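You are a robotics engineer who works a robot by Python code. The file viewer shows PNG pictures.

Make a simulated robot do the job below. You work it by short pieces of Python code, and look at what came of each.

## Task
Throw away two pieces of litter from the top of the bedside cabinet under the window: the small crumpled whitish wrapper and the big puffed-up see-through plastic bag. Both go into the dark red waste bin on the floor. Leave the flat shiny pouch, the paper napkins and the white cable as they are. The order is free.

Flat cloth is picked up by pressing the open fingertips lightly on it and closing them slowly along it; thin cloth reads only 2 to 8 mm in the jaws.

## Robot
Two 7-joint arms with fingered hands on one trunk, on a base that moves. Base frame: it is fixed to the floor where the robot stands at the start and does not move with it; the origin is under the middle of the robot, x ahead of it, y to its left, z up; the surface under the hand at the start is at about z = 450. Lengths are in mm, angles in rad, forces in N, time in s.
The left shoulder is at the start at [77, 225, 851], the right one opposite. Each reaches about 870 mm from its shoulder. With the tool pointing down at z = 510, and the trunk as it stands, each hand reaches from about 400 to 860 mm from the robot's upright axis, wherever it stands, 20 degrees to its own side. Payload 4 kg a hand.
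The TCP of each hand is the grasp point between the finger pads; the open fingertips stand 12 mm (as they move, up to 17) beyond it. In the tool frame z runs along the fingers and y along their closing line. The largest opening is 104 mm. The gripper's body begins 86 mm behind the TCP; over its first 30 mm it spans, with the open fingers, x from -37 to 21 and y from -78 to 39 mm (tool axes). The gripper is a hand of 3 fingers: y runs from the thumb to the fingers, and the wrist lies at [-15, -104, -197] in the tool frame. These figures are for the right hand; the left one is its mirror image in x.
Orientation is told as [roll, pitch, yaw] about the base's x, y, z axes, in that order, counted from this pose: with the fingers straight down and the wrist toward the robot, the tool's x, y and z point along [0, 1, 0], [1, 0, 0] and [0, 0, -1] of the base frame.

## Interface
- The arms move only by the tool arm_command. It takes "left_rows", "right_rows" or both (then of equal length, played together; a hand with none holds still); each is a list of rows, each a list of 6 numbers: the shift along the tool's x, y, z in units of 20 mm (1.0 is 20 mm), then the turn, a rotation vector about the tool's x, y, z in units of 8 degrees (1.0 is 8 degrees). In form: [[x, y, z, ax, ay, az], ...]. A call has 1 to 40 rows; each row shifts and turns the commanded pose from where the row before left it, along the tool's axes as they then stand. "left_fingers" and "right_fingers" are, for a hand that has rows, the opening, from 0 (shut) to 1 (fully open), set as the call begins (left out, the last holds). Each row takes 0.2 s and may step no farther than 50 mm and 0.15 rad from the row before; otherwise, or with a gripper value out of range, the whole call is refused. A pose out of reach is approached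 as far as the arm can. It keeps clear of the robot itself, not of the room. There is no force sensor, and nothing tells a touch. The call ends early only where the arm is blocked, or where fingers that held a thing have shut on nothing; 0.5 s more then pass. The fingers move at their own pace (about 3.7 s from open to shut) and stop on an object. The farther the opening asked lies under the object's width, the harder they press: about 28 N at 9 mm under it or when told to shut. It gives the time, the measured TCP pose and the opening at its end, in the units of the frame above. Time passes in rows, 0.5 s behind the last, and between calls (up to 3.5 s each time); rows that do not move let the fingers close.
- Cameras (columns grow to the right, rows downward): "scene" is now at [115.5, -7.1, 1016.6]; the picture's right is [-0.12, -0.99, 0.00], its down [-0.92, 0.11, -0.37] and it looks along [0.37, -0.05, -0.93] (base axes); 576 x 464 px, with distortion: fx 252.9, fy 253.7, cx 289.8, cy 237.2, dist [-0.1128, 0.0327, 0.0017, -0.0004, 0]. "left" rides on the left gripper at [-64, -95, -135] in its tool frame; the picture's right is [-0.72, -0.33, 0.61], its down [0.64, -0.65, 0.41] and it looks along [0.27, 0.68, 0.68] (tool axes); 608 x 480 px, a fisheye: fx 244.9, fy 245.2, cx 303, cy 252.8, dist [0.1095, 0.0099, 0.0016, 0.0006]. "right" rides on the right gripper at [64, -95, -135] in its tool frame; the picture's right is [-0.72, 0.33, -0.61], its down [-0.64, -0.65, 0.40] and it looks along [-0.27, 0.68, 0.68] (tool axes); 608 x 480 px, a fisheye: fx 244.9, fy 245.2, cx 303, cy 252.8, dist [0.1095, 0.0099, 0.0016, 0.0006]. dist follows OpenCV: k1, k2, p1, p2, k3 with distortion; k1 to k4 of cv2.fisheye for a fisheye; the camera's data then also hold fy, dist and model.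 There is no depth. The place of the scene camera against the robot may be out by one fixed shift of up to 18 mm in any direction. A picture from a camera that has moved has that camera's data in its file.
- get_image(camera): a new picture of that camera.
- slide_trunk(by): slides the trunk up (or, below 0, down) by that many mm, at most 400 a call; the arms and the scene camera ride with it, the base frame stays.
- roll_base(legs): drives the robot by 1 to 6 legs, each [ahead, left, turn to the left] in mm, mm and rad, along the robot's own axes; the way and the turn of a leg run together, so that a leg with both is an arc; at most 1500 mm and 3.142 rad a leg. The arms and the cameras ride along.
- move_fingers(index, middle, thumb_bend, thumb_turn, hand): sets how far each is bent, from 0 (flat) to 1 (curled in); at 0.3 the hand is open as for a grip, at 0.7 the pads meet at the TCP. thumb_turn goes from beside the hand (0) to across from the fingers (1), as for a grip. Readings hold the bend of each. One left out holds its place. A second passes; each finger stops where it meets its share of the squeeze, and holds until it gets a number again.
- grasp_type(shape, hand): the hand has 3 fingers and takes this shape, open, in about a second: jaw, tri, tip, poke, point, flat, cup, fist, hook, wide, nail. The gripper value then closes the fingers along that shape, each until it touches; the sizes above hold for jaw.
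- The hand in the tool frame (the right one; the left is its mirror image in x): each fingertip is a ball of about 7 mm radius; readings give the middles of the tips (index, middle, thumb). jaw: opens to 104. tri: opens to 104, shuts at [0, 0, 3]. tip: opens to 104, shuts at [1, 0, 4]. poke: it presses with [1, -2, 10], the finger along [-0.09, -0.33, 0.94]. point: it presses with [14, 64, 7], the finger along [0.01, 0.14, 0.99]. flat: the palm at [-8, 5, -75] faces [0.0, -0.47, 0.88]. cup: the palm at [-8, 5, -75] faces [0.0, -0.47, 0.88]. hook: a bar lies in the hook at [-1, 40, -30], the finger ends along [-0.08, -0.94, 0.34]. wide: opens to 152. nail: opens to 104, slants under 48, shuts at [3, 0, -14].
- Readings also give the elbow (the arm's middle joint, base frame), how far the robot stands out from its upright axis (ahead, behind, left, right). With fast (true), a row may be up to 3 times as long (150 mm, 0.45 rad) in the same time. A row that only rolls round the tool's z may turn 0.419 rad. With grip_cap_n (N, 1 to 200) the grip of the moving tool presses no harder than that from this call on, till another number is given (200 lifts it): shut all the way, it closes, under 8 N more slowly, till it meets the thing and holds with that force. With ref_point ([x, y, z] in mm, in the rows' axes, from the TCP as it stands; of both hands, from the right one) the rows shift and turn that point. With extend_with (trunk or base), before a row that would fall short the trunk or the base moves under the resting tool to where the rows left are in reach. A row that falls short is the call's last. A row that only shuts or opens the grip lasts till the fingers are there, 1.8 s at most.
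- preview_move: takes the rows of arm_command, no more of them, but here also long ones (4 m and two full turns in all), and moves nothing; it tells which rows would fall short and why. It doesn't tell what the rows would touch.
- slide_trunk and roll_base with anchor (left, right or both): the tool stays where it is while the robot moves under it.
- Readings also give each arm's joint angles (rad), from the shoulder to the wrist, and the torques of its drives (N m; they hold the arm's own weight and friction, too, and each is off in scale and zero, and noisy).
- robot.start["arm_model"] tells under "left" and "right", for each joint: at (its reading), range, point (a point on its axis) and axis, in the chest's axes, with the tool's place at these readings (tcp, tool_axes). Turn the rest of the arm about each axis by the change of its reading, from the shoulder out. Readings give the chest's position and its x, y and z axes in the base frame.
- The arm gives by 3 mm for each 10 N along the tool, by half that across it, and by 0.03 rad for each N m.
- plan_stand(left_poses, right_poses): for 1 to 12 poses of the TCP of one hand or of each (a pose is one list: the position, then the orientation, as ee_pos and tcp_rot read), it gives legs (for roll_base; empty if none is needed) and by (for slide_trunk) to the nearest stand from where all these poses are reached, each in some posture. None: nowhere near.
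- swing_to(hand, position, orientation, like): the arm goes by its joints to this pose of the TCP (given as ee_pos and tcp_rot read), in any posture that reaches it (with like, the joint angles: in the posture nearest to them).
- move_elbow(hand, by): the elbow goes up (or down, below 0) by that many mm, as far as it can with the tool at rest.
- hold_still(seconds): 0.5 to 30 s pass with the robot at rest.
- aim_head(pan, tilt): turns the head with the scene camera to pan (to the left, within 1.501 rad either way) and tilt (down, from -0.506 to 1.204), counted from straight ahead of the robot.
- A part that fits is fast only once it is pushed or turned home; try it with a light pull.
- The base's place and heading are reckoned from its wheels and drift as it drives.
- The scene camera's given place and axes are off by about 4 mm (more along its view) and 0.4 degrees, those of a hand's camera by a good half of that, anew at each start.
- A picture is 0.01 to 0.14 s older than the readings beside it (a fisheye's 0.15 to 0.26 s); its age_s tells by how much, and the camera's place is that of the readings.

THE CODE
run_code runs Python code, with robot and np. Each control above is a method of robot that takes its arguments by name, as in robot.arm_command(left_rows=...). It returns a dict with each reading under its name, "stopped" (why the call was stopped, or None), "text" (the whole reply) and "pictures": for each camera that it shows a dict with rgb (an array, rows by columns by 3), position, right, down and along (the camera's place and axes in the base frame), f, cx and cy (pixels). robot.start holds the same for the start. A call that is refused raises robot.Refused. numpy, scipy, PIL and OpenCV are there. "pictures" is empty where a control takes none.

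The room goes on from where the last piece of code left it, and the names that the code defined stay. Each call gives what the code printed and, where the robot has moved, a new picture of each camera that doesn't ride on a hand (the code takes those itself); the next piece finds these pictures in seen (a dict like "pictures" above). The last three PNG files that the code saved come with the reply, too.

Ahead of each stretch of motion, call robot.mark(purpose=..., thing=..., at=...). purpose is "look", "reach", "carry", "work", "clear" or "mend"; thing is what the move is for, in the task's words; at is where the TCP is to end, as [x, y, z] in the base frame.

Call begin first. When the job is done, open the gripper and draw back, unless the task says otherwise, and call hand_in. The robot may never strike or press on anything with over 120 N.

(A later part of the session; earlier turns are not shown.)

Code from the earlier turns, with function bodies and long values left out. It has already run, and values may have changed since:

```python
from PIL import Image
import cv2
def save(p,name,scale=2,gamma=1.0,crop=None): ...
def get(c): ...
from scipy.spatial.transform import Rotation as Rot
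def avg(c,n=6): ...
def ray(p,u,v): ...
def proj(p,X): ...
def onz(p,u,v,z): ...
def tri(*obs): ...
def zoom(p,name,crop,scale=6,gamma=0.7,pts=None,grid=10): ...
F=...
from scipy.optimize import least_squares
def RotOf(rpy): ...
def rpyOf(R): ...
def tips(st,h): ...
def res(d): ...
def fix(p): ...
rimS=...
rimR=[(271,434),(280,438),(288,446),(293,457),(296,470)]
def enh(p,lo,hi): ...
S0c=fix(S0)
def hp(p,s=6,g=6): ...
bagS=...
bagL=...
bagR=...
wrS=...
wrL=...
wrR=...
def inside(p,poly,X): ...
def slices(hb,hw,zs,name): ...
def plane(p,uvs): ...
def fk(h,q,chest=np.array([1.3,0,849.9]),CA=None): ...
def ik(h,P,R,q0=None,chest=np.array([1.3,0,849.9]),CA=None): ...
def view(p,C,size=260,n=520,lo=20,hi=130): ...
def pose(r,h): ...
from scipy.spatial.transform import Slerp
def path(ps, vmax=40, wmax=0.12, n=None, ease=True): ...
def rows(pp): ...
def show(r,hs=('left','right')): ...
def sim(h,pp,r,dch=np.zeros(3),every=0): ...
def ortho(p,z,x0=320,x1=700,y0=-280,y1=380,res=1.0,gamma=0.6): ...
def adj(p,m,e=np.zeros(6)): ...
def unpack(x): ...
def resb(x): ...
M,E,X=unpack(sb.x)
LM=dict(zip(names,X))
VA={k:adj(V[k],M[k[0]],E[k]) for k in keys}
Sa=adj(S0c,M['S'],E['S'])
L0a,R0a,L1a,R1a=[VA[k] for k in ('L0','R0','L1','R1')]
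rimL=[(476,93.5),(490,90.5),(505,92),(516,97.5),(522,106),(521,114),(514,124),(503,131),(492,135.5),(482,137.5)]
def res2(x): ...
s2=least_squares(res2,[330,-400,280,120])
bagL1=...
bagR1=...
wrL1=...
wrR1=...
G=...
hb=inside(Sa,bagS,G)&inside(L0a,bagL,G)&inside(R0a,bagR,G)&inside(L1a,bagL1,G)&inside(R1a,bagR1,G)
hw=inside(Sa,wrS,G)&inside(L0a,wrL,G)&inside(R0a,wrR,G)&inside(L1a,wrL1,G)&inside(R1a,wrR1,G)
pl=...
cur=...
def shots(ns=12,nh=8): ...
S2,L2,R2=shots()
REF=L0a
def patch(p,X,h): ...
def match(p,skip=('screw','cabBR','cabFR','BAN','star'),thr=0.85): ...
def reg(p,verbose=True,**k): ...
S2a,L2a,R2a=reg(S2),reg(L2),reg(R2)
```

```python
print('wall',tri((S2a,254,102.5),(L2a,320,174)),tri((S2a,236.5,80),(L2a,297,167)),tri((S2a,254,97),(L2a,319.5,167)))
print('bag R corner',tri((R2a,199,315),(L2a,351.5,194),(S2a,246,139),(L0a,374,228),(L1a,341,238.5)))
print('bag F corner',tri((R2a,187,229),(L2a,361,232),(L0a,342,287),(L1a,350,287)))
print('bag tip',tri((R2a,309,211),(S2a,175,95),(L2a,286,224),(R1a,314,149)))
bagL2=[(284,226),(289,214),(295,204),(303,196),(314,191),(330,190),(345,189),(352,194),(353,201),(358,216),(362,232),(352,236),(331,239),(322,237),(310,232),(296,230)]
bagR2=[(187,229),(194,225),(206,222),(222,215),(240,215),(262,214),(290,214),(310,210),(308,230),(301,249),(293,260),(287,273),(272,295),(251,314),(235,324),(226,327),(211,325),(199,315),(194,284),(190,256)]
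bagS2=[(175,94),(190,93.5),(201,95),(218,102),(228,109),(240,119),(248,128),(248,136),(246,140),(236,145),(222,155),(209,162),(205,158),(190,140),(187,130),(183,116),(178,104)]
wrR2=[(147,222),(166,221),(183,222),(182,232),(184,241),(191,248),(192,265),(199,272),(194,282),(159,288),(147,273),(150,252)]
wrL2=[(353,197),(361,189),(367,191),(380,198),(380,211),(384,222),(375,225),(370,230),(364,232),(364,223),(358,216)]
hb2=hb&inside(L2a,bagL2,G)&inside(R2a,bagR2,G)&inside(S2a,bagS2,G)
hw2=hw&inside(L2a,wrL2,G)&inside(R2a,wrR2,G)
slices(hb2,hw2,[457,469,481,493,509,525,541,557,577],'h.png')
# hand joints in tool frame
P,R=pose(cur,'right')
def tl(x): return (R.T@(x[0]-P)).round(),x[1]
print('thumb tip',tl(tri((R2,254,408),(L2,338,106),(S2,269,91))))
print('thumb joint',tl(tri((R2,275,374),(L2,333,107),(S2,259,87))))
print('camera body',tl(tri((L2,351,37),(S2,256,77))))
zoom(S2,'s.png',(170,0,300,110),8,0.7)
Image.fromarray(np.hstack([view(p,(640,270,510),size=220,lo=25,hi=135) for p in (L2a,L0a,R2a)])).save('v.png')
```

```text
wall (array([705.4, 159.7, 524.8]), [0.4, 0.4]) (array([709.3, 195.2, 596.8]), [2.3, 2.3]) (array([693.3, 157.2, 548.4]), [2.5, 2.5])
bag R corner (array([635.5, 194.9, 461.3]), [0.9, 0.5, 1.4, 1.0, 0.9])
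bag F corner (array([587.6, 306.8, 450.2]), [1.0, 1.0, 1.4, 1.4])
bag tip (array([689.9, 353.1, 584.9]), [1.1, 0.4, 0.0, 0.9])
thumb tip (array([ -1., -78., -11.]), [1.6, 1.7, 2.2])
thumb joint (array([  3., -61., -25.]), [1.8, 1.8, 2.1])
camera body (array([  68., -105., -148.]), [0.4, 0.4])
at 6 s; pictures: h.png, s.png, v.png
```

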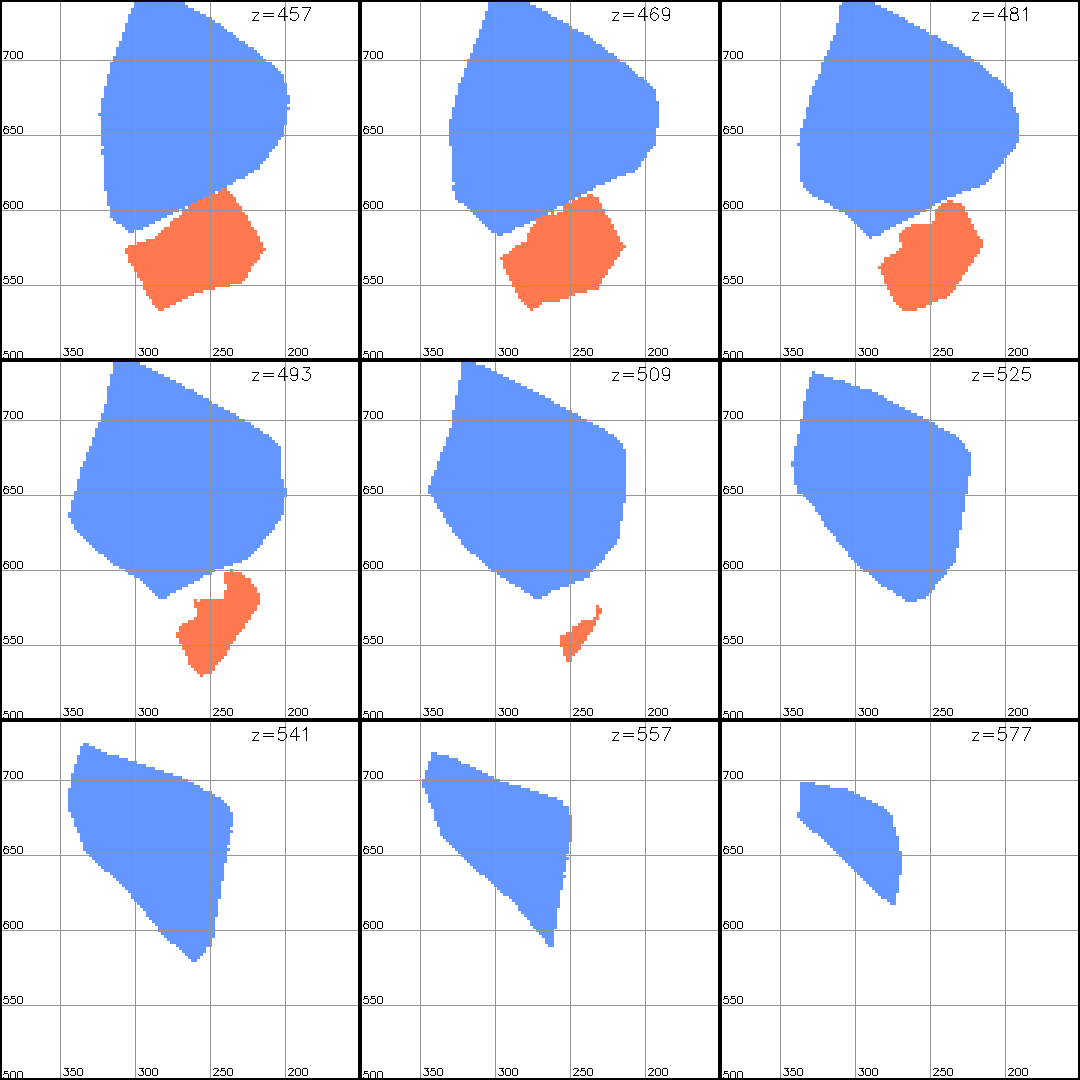

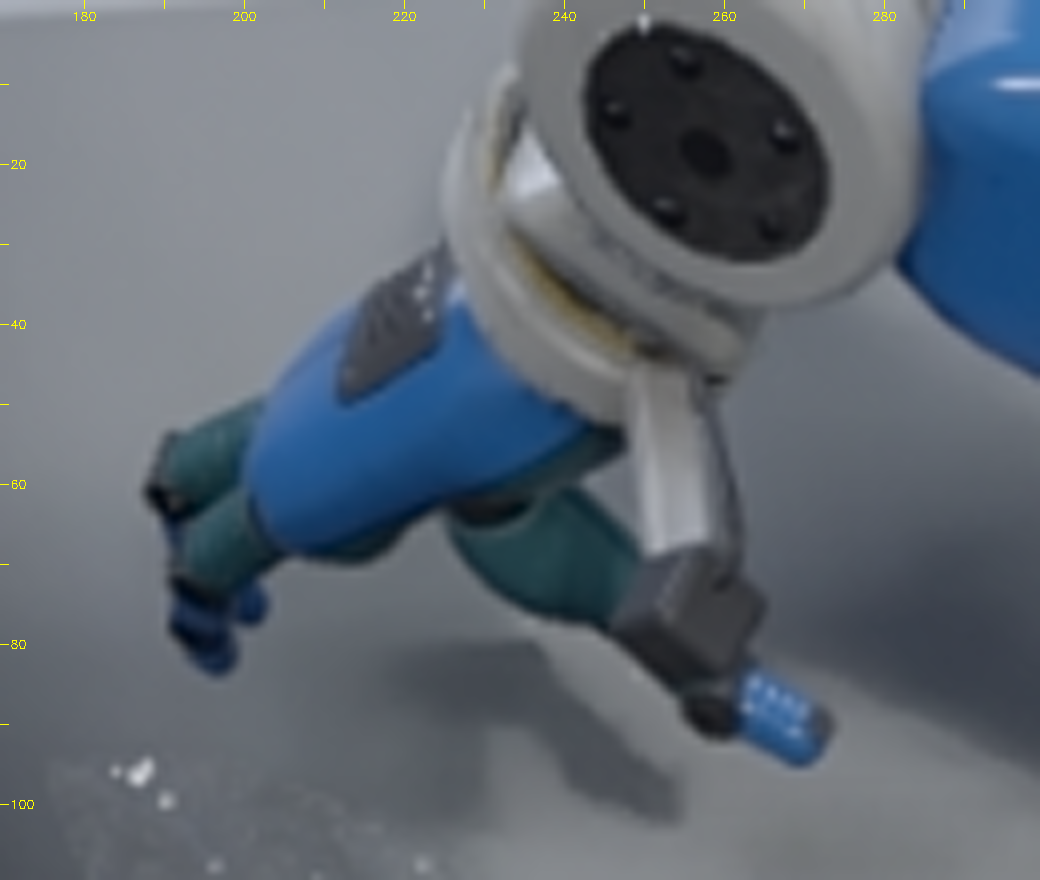

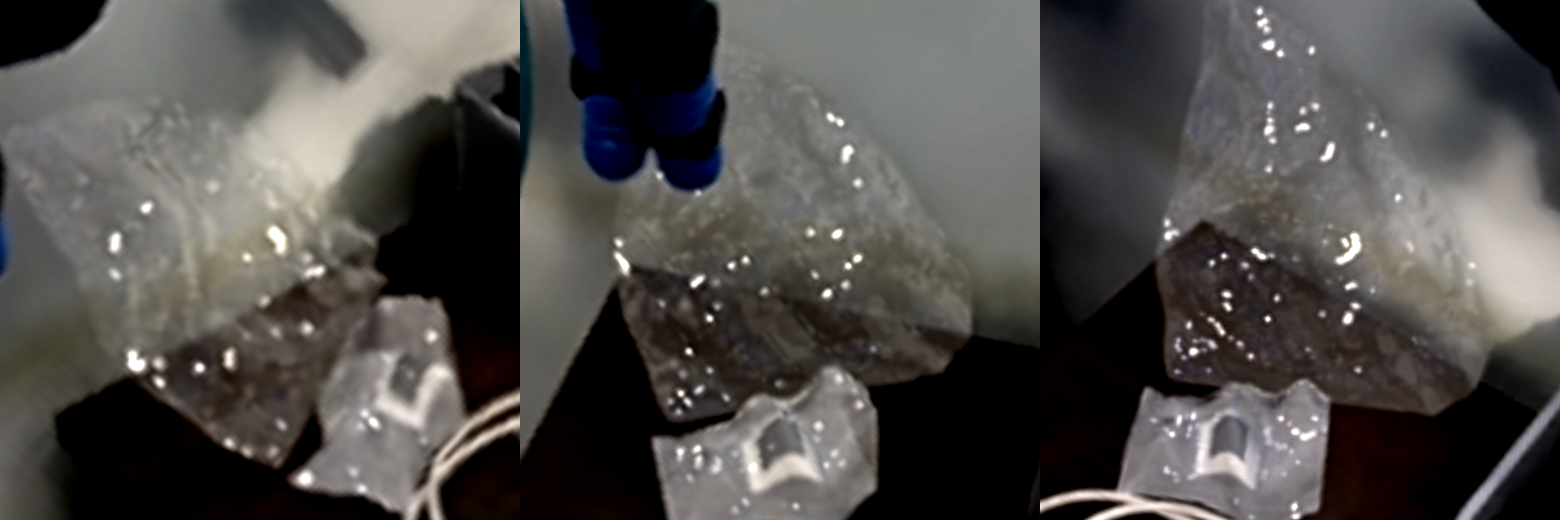

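```python
def frame(y,z):
    y=np.array(y,float);y/=np.linalg.norm(y);z=np.array(z,float);z-=y*(z@y);z/=np.linalg.norm(z);return np.array([np.cross(y,z),y,z]).T
a=np.radians(23);t=np.radians(47)
Rb=frame([0,np.cos(a),-np.sin(a)],[np.sin(t),-np.cos(t)*np.sin(a),-np.cos(t)*np.cos(a)])
Gb=np.array([671,279,501.]);Pre=Gb-75*Rb[:,2]
pp=path([pose(cur,'right'),(np.array([597,285,600.]),Slerp([0,1],Rot.from_matrix([pose(cur,'right')[1],Rb]))(0.8).as_matrix()),(Pre,Rb)],vmax=22,wmax=0.09)
HP=np.array([[6.6,82,-13],[-11,81,-11],[0,-83,-14],[68,-105,-148],[-15,-104,-197]])
from scipy.spatial import cKDTree
kb=cKDTree(G[hb2|hw2])
for P,R in pp:
    W=P+HP@R.T;print(P.round(),W.round().tolist(),kb.query(W)[0].round()[:3])
sim('right',pp+[(Gb,Rb)],cur,every=4)
pv=robot.preview_move(right_rows=rows(pp+[(Gb,Rb)]));print(pv['text'])
if 'every row is in reach' in pv['text']:
    robot.mark(purpose='reach',thing='the big puffed-up see-through plastic bag',at=Gb.tolist())
    cur=robot.arm_command(right_rows=rows(pp));show(cur,['right'])
    S3,L3,R3=shots()
    save(R3,'r.png',2,0.7);zoom(L3,'l.png',(260,90,450,270),6,0.7);zoom(S3,'s.png',(150,40,310,200),6,0.7)
```

```text
[598. 191. 652.] [[621.0, 271.0, 662.0], [637.0, 263.0, 665.0], [561.0, 117.0, 665.0], [456.0, 139.0, 773.0], [516.0, 114.0, 844.0]] [ 73.  76. 183.]
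[598. 197. 651.] [[620.0, 277.0, 661.0], [635.0, 270.0, 664.0], [562.0, 123.0, 666.0], [455.0, 145.0, 771.0], [514.0, 122.0, 844.0]] [ 71.  72. 179.]
[597. 210. 650.] [[616.0, 291.0, 657.0], [632.0, 284.0, 661.0], [564.0, 134.0, 666.0], [453.0, 156.0, 767.0], [510.0, 139.0, 843.0]] [ 67.  67. 170.]
[597. 226. 646.] [[611.0, 308.0, 649.0], [627.0, 302.0, 655.0], [567.0, 149.0, 665.0], [450.0, 170.0, 760.0], [505.0, 160.0, 839.0]] [ 64.  61. 158.]
[597. 240. 641.] [[607.0, 323.0, 640.0], [622.0, 318.0, 647.0], [570.0, 163.0, 662.0], [448.0, 182.0, 750.0], [499.0, 179.0, 832.0]] [ 64.  59. 146.]
[597. 253. 633.] [[602.0, 336.0, 629.0], [618.0, 332.0, 636.0], [573.0, 176.0, 658.0], [446.0, 192.0, 739.0], [494.0, 196.0, 823.0]] [ 67.  59. 133.]
[597. 264. 625.] [[598.0, 347.0, 616.0], [613.0, 345.0, 624.0], [576.0, 187.0, 652.0], [445.0, 201.0, 727.0], [488.0, 212.0, 813.0]] [ 72.  62. 121.]
[597. 274. 615.] [[594.0, 356.0, 602.0], [609.0, 355.0, 611.0], [579.0, 197.0, 645.0], [444.0, 208.0, 714.0], [482.0, 225.0, 801.0]] [ 76.  67. 109.]
[597. 282. 605.] [[590.0, 363.0, 587.0], [605.0, 364.0, 597.0], [582.0, 206.0, 638.0], [443.0, 213.0, 700.0], [477.0, 237.0, 787.0]] [77. 72. 97.]
[598. 289. 592.] [[589.0, 369.0, 571.0], [603.0, 370.0, 581.0], [585.0, 214.0, 628.0], [444.0, 217.0, 685.0], [473.0, 246.0, 772.0]] [76. 71. 84.]
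[606. 294. 573.] [[594.0, 373.0, 548.0], [608.0, 376.0, 559.0], [594.0, 221.0, 612.0], [451.0, 221.0, 663.0], [476.0, 254.0, 750.0]] [67. 64. 66.]
[613. 298. 556.] [[600.0, 375.0, 529.0], [613.0, 379.0, 540.0], [602.0, 225.0, 596.0], [458.0, 222.0, 645.0], [480.0, 258.0, 731.0]] [57. 58. 52.]
[616. 299. 548.] [[602.0, 376.0, 520.0], [616.0, 380.0, 531.0], [606.0, 226.0, 589.0], [462.0, 222.0, 636.0], [482.0, 260.0, 722.0]] [52. 54. 46.]
   [598. 191. 652.] [ 1.13  0.52 -0.9   1.68  0.95 -1.22 -0.02] [[386.0, -169.0, 764.0], [516.0, 114.0, 844.0]]
   [597. 240. 641.] [ 1.23  0.4  -1.02  1.59  0.85 -1.21 -0.13] [[399.0, -122.0, 777.0], [499.0, 179.0, 832.0]]
   [597. 282. 605.] [ 1.29  0.27 -1.19  1.49  0.72 -1.16 -0.29] [[401.0, -75.0, 780.0], [477.0, 237.0, 788.0]]
   [616. 299. 548.] [ 1.28  0.17 -1.32  1.31  0.63 -1.02 -0.41] [[393.0, -46.0, 764.0], [482.0, 260.0, 723.0]]
right q [ 1.24  0.12 -1.34  1.03  0.69 -0.82 -0.56] err 0.0 elbow,wrist [[385.0, -34.0, 749.0], [537.0, 240.0, 676.0]]
every row is in reach
right fingertips at the last pose, as now bent (base frame): [[658.0, 357.0, 474.0], [671.0, 361.0, 484.0], [661.0, 207.0, 542.0]]
stopped None t 9.3 base [1.2, 128.2, 0.004] chest [1.8, 130.7, 850.0] out [627.0, 307.0, 591.0, 305.0]
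right [617.4, 300.3, 548.4] [-0.823, 0.399, 1.571] w 151.5 bend [0.14, 0.16, 0.0, 1.0] elbow [392.5, -48.9, 761.7] q [1.272, 0.171, -1.309, 1.319, 0.623, -1.03, -0.412] tips [[5.8, 82.1, -13.9], [-10.9, 82.6, -13.0], [0.6, -83.8, -15.2]]
at 9 s; pictures: scene, r.png, l.png, s.png
```

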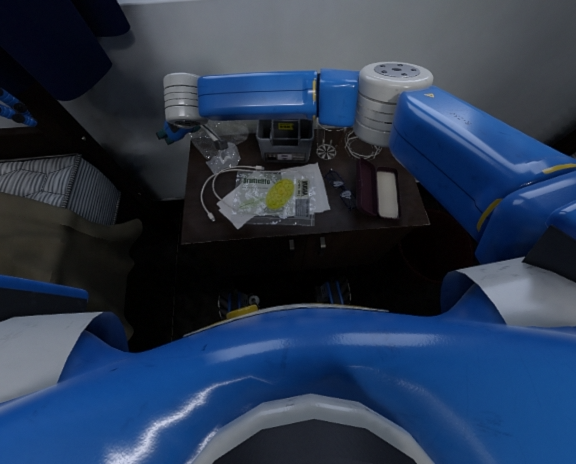

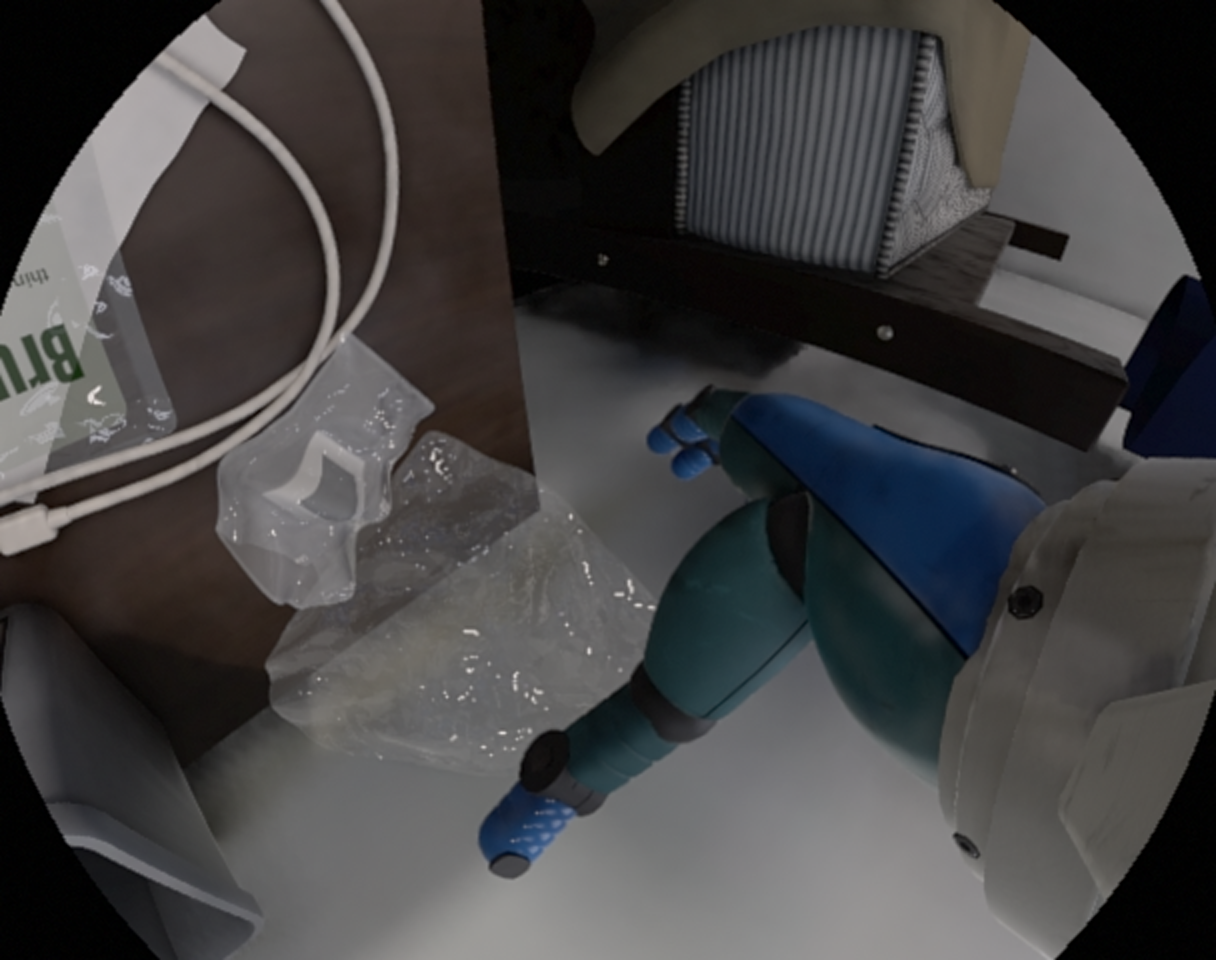

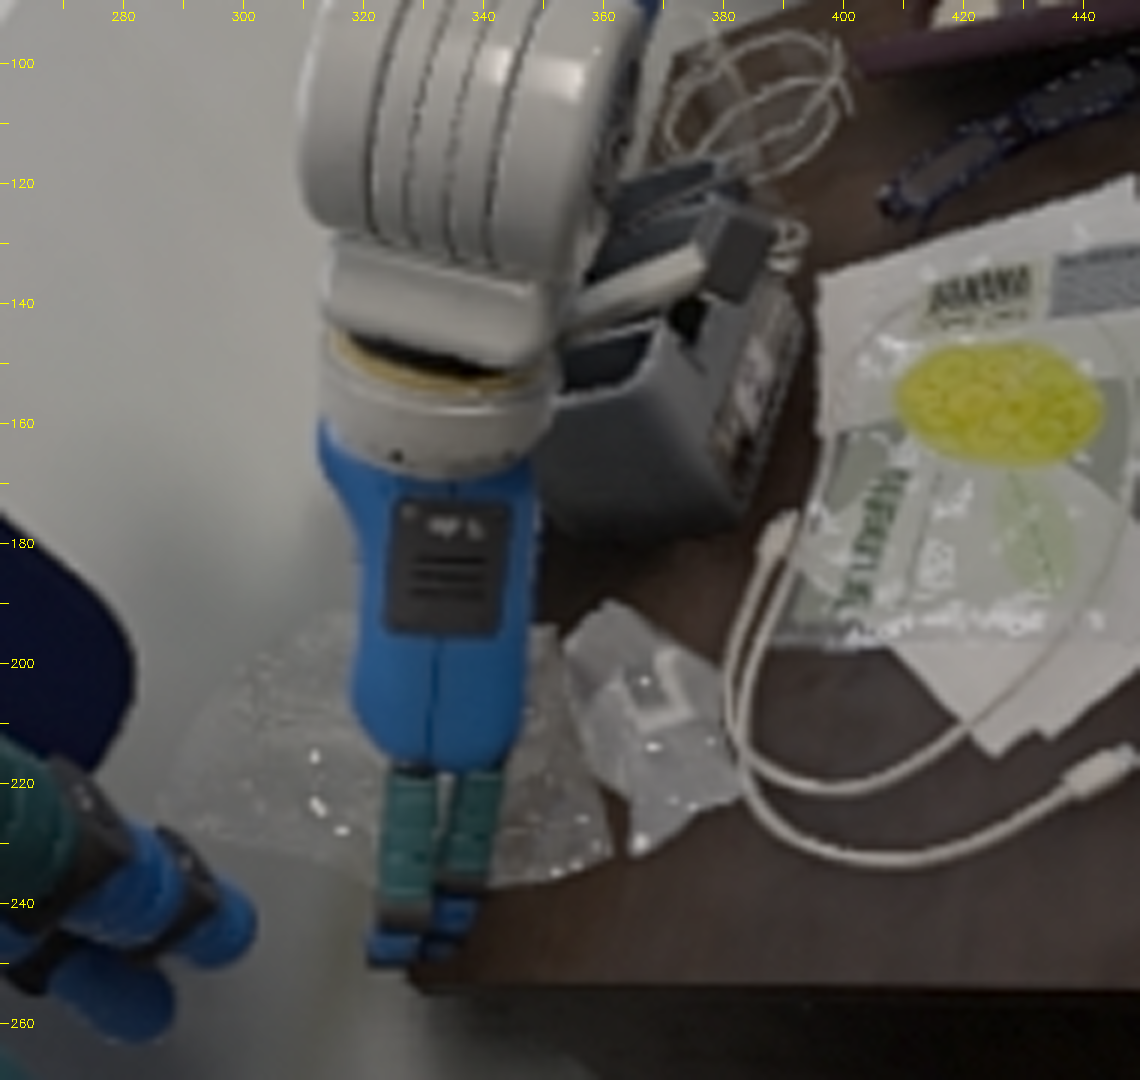

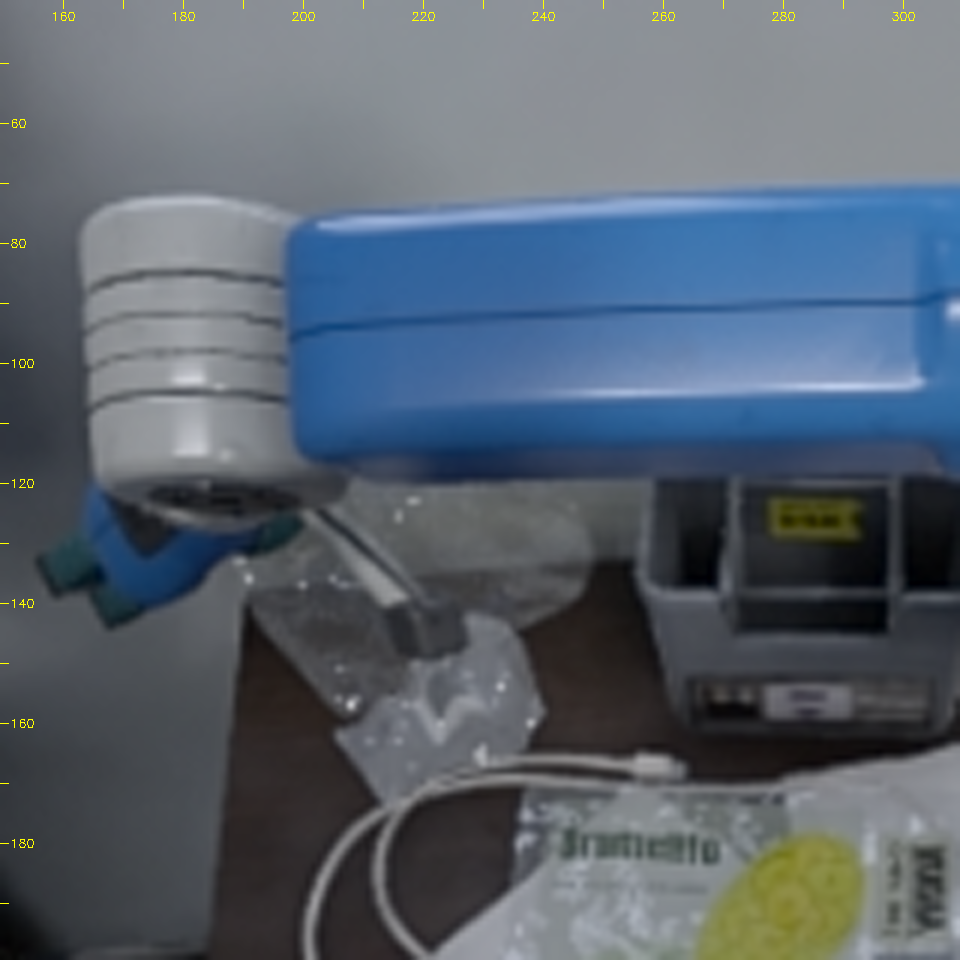

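```python
R3a=reg(R3,thr=0.9)
pts=[Gb+Rb@np.array(v) for v in ([0,-84,-15],[0,-60,0],[6,82,-14],[0,58,2],[0,0,0])]+[[690,353,585],[635.5,195,461],[587.6,306.8,451]]
zoom(enh(R3a,10,120),'r.png',(90,150,380,420),4,0.9,pts=pts)
# plane sweep of the front face
def samp(p,X):
    uv=proj(p,X.reshape(-1,3)).reshape(*X.shape[:2],2).astype(np.float32)
    g=p['_g'];return cv2.remap(g,uv[...,0],uv[...,1],cv2.INTER_LINEAR)
Image.fromarray(np.hstack([view(hp(p,4,8),(645,275,510),size=200,n=600,lo=0,hi=255) for p in (R2a,R3a)])).save('v.png')
```

```text
{'cross': [1.3, -0.4], 'wL': [0.1, -0.6]}
  shift [-2.  -0.2  2.2] [-0.0015 -0.0003  0.0011]
at 9 s; pictures: r.png, v.png
```

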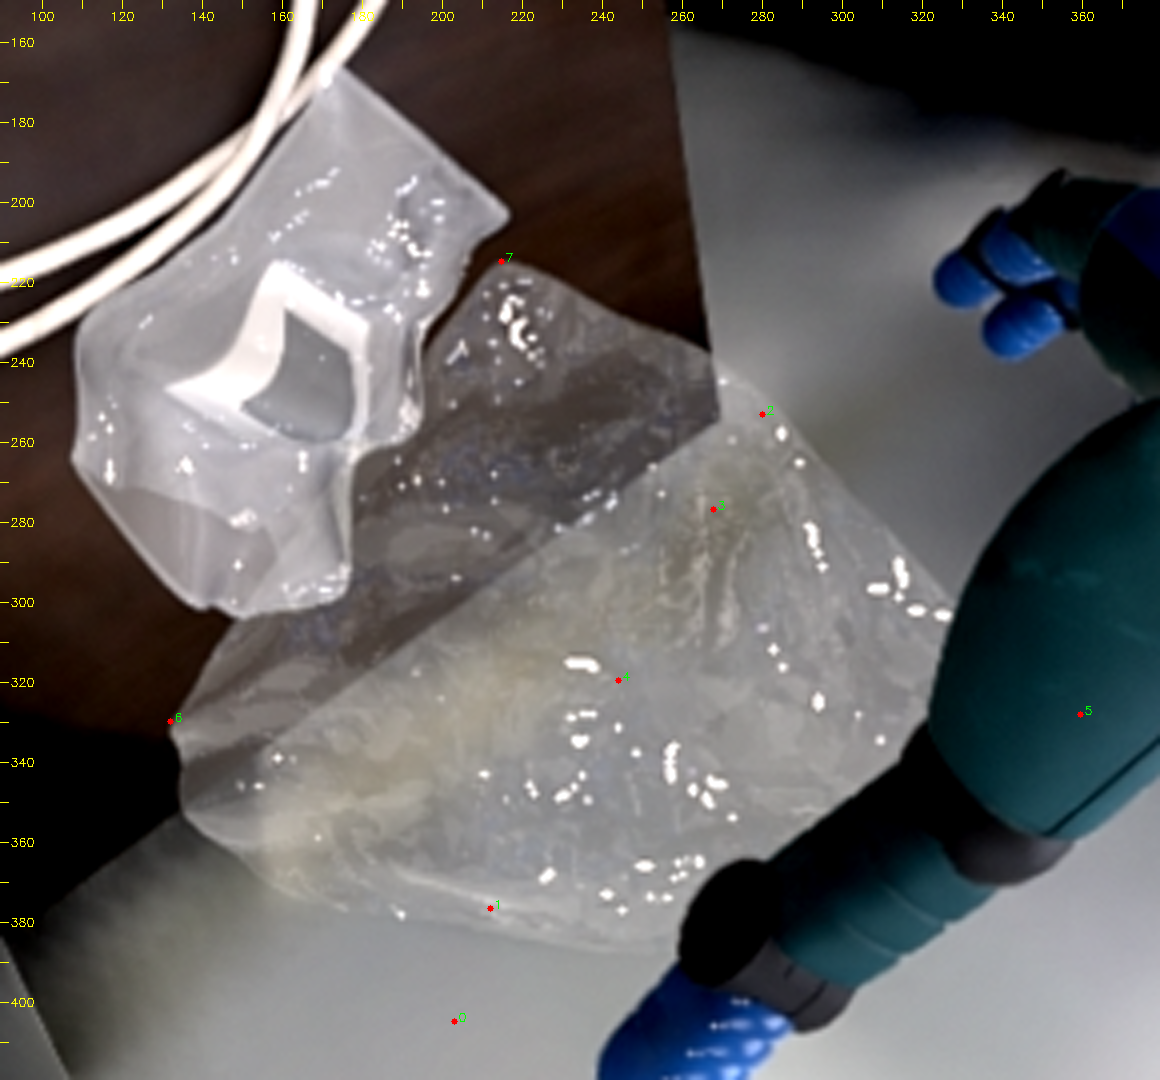

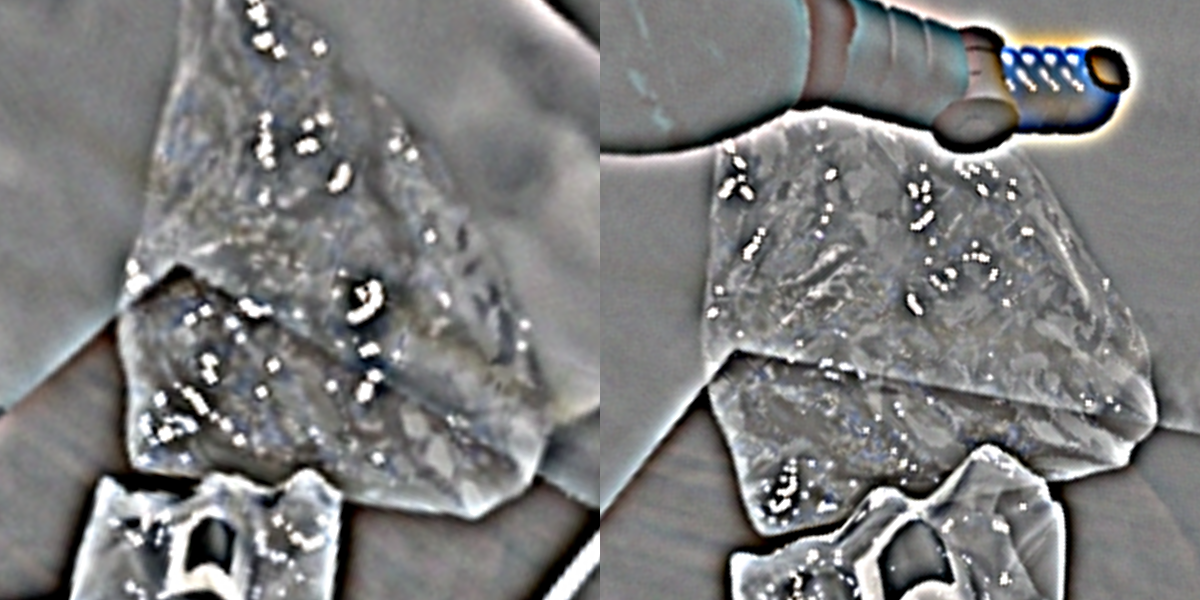

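```python
print(cur['right_joint torques'])
pp=path([(Pre,Rb),(Gb,Rb)],vmax=15)
cur=robot.arm_command(right_rows=rows(pp));show(cur,['right']);print(cur['right_joint torques'])
S4,L4,R4=shots(6,4)
save(R4,'r.png',2,0.7);zoom(L4,'l.png',(260,90,450,270),6,0.7,pts=pts[5:])
```

```text
[13.3, 0.37, 9.45, 1.82, -0.27, 0.27, 0.24]
stopped None t 11.2 base [1.2, 128.2, 0.004] chest [1.9, 130.7, 850.0] out [682.0, 307.0, 591.0, 304.0]
right [671.4, 279.6, 501.8] [-0.821, 0.399, 1.571] w 151.5 bend [0.14, 0.16, 0.0, 1.0] elbow [384.1, -38.7, 747.6] q [1.236, 0.122, -1.321, 1.044, 0.675, -0.827, -0.567] tips [[5.8, 82.1, -13.9], [-10.9, 82.6, -13.0], [0.6, -83.8, -15.2]]
[13.93, 1.2, 8.84, 2.23, -0.38, 0.48, 0.25]
at 11 s; pictures: scene, r.png, l.png
```

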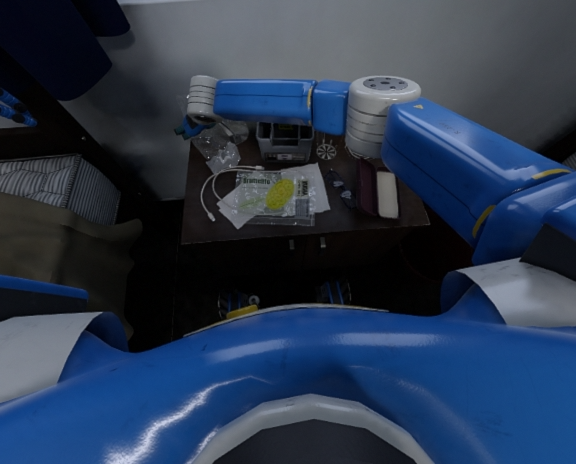

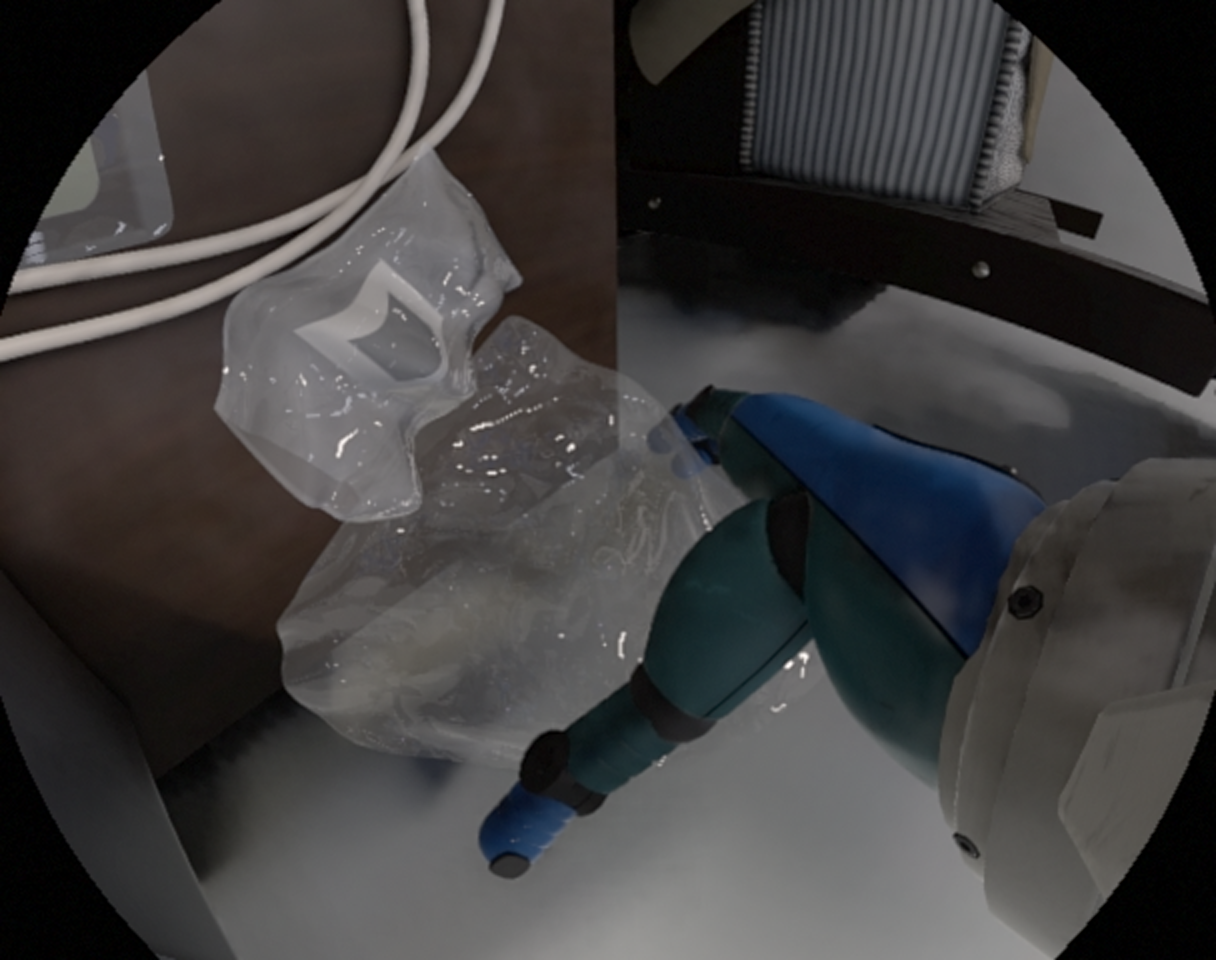

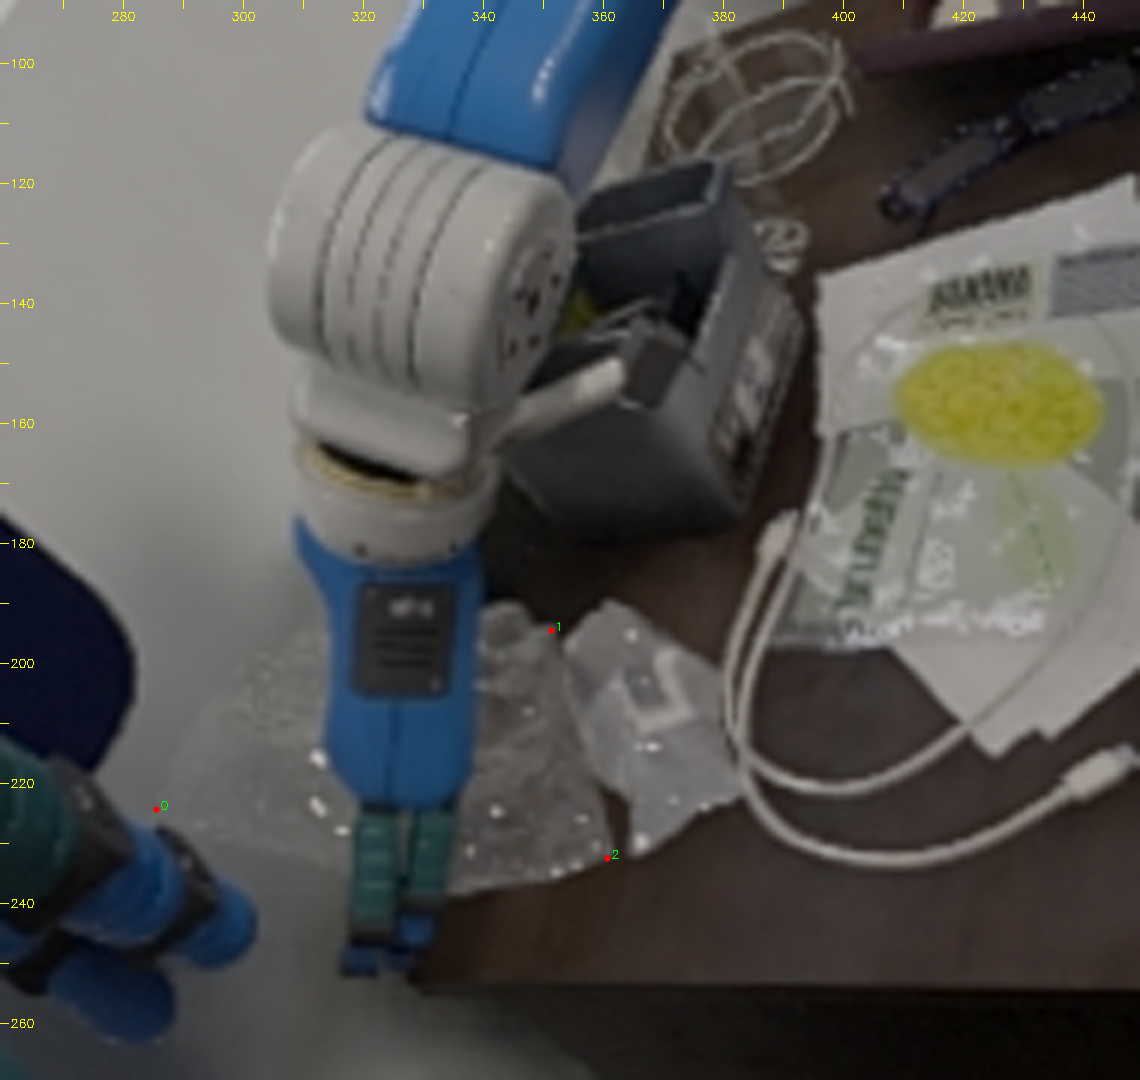

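```python
cur=robot.arm_command(right_rows=[[0]*6],right_fingers=0.0,grip_cap_n=8);show(cur,['right'])
S5,L5,R5=shots(4,3)
save(R5,'r.png',2,0.7);zoom(L5,'l.png',(260,90,450,270),6,0.7,pts=pts[5:])
```

```text
stopped None t 16.7 base [1.1, 128.2, 0.004] chest [1.9, 130.7, 850.0] out [695.0, 307.0, 591.0, 304.0]
right [671.2, 279.7, 501.9] [-0.821, 0.399, 1.571] w 0.1 bend [0.7, 0.71, 0.66, 1.0] elbow [384.1, -38.7, 747.6] q [1.236, 0.122, -1.321, 1.045, 0.675, -0.827, -0.565] tips [[5.7, 1.7, 3.9], [-11.0, 1.3, 3.9], [-0.9, -13.2, 3.0]]
at 17 s; pictures: scene, r.png, l.png
```

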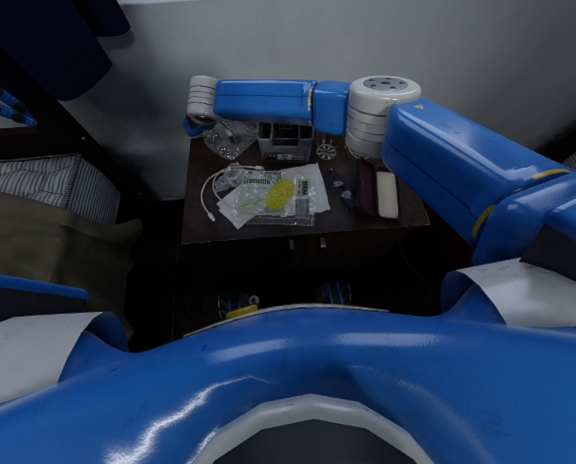

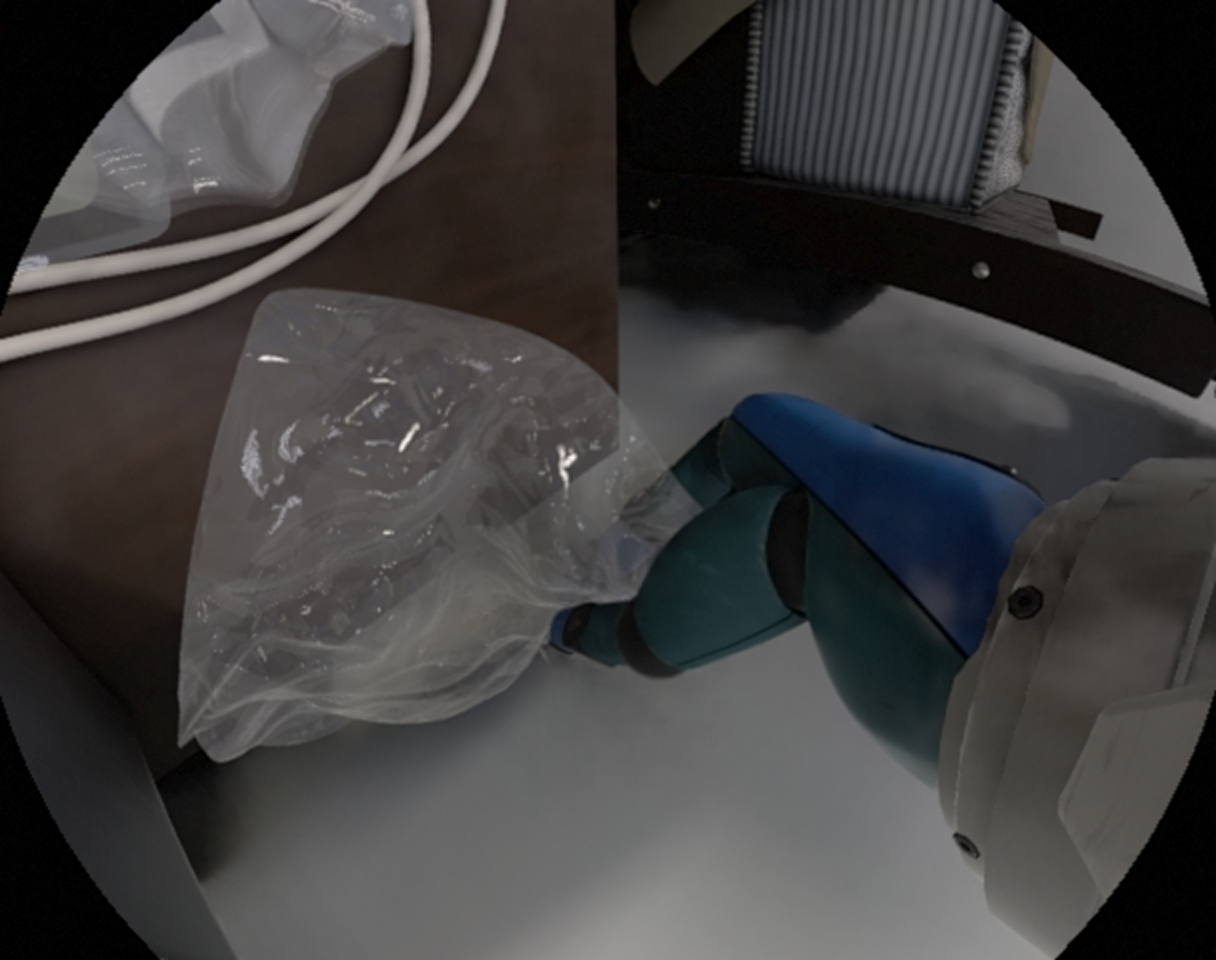

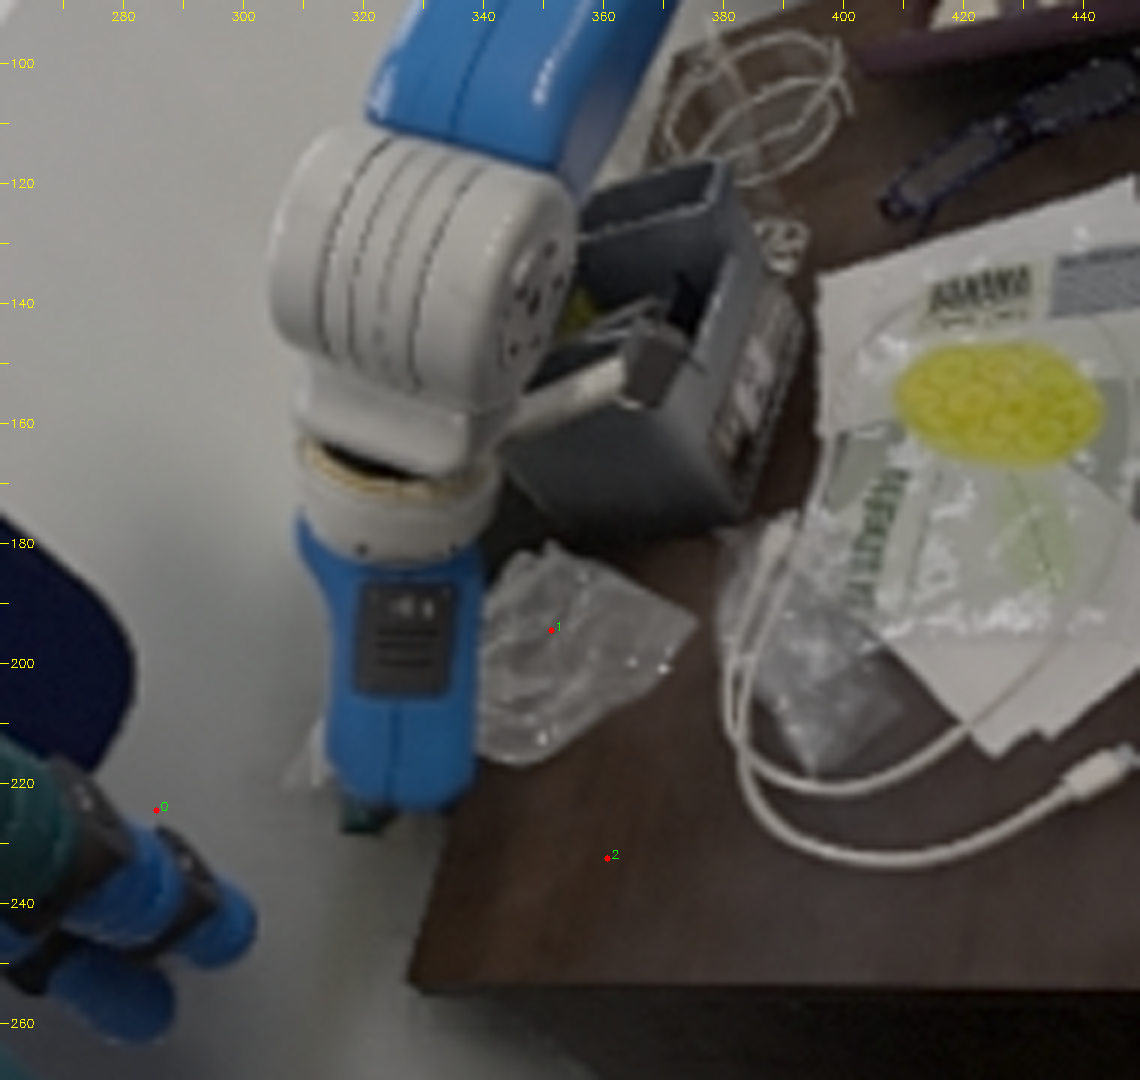

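```python
BIN=np.array([324,-367,279.])
robot.mark(purpose='carry',thing='the big puffed-up see-through plastic bag',at=[324,-367,300])
Up=np.array([625,280,620.])
pp=path([(Gb,Rb),(np.array([662,280,545.]),Rb),(Up,Rb)],vmax=18)
cur=robot.arm_command(right_rows=rows(pp));show(cur,['right'])
S6,L6,R6=shots(6,4)
save(R6,'r.png',2,0.7);zoom(L6,'l.png',(260,90,450,270),6,0.7);zoom(S6,'s.png',(150,60,310,220),6,0.7)
```

```text
stopped None t 19.9 base [1.1, 128.2, 0.004] chest [0.8, 130.5, 850.6] out [649.0, 307.0, 591.0, 307.0]
right [623.8, 281.6, 619.9] [-0.821, 0.399, 1.571] w 0.1 bend [0.71, 0.72, 0.7, 1.0] elbow [407.1, -70.4, 801.6] q [1.365, 0.267, -1.239, 1.424, 0.749, -1.115, -0.457] tips [[5.4, 0.4, 2.8], [-11.0, -0.6, 4.6], [-1.9, -10.8, 3.7]]
at 20 s; pictures: scene, r.png, l.png, s.png
```

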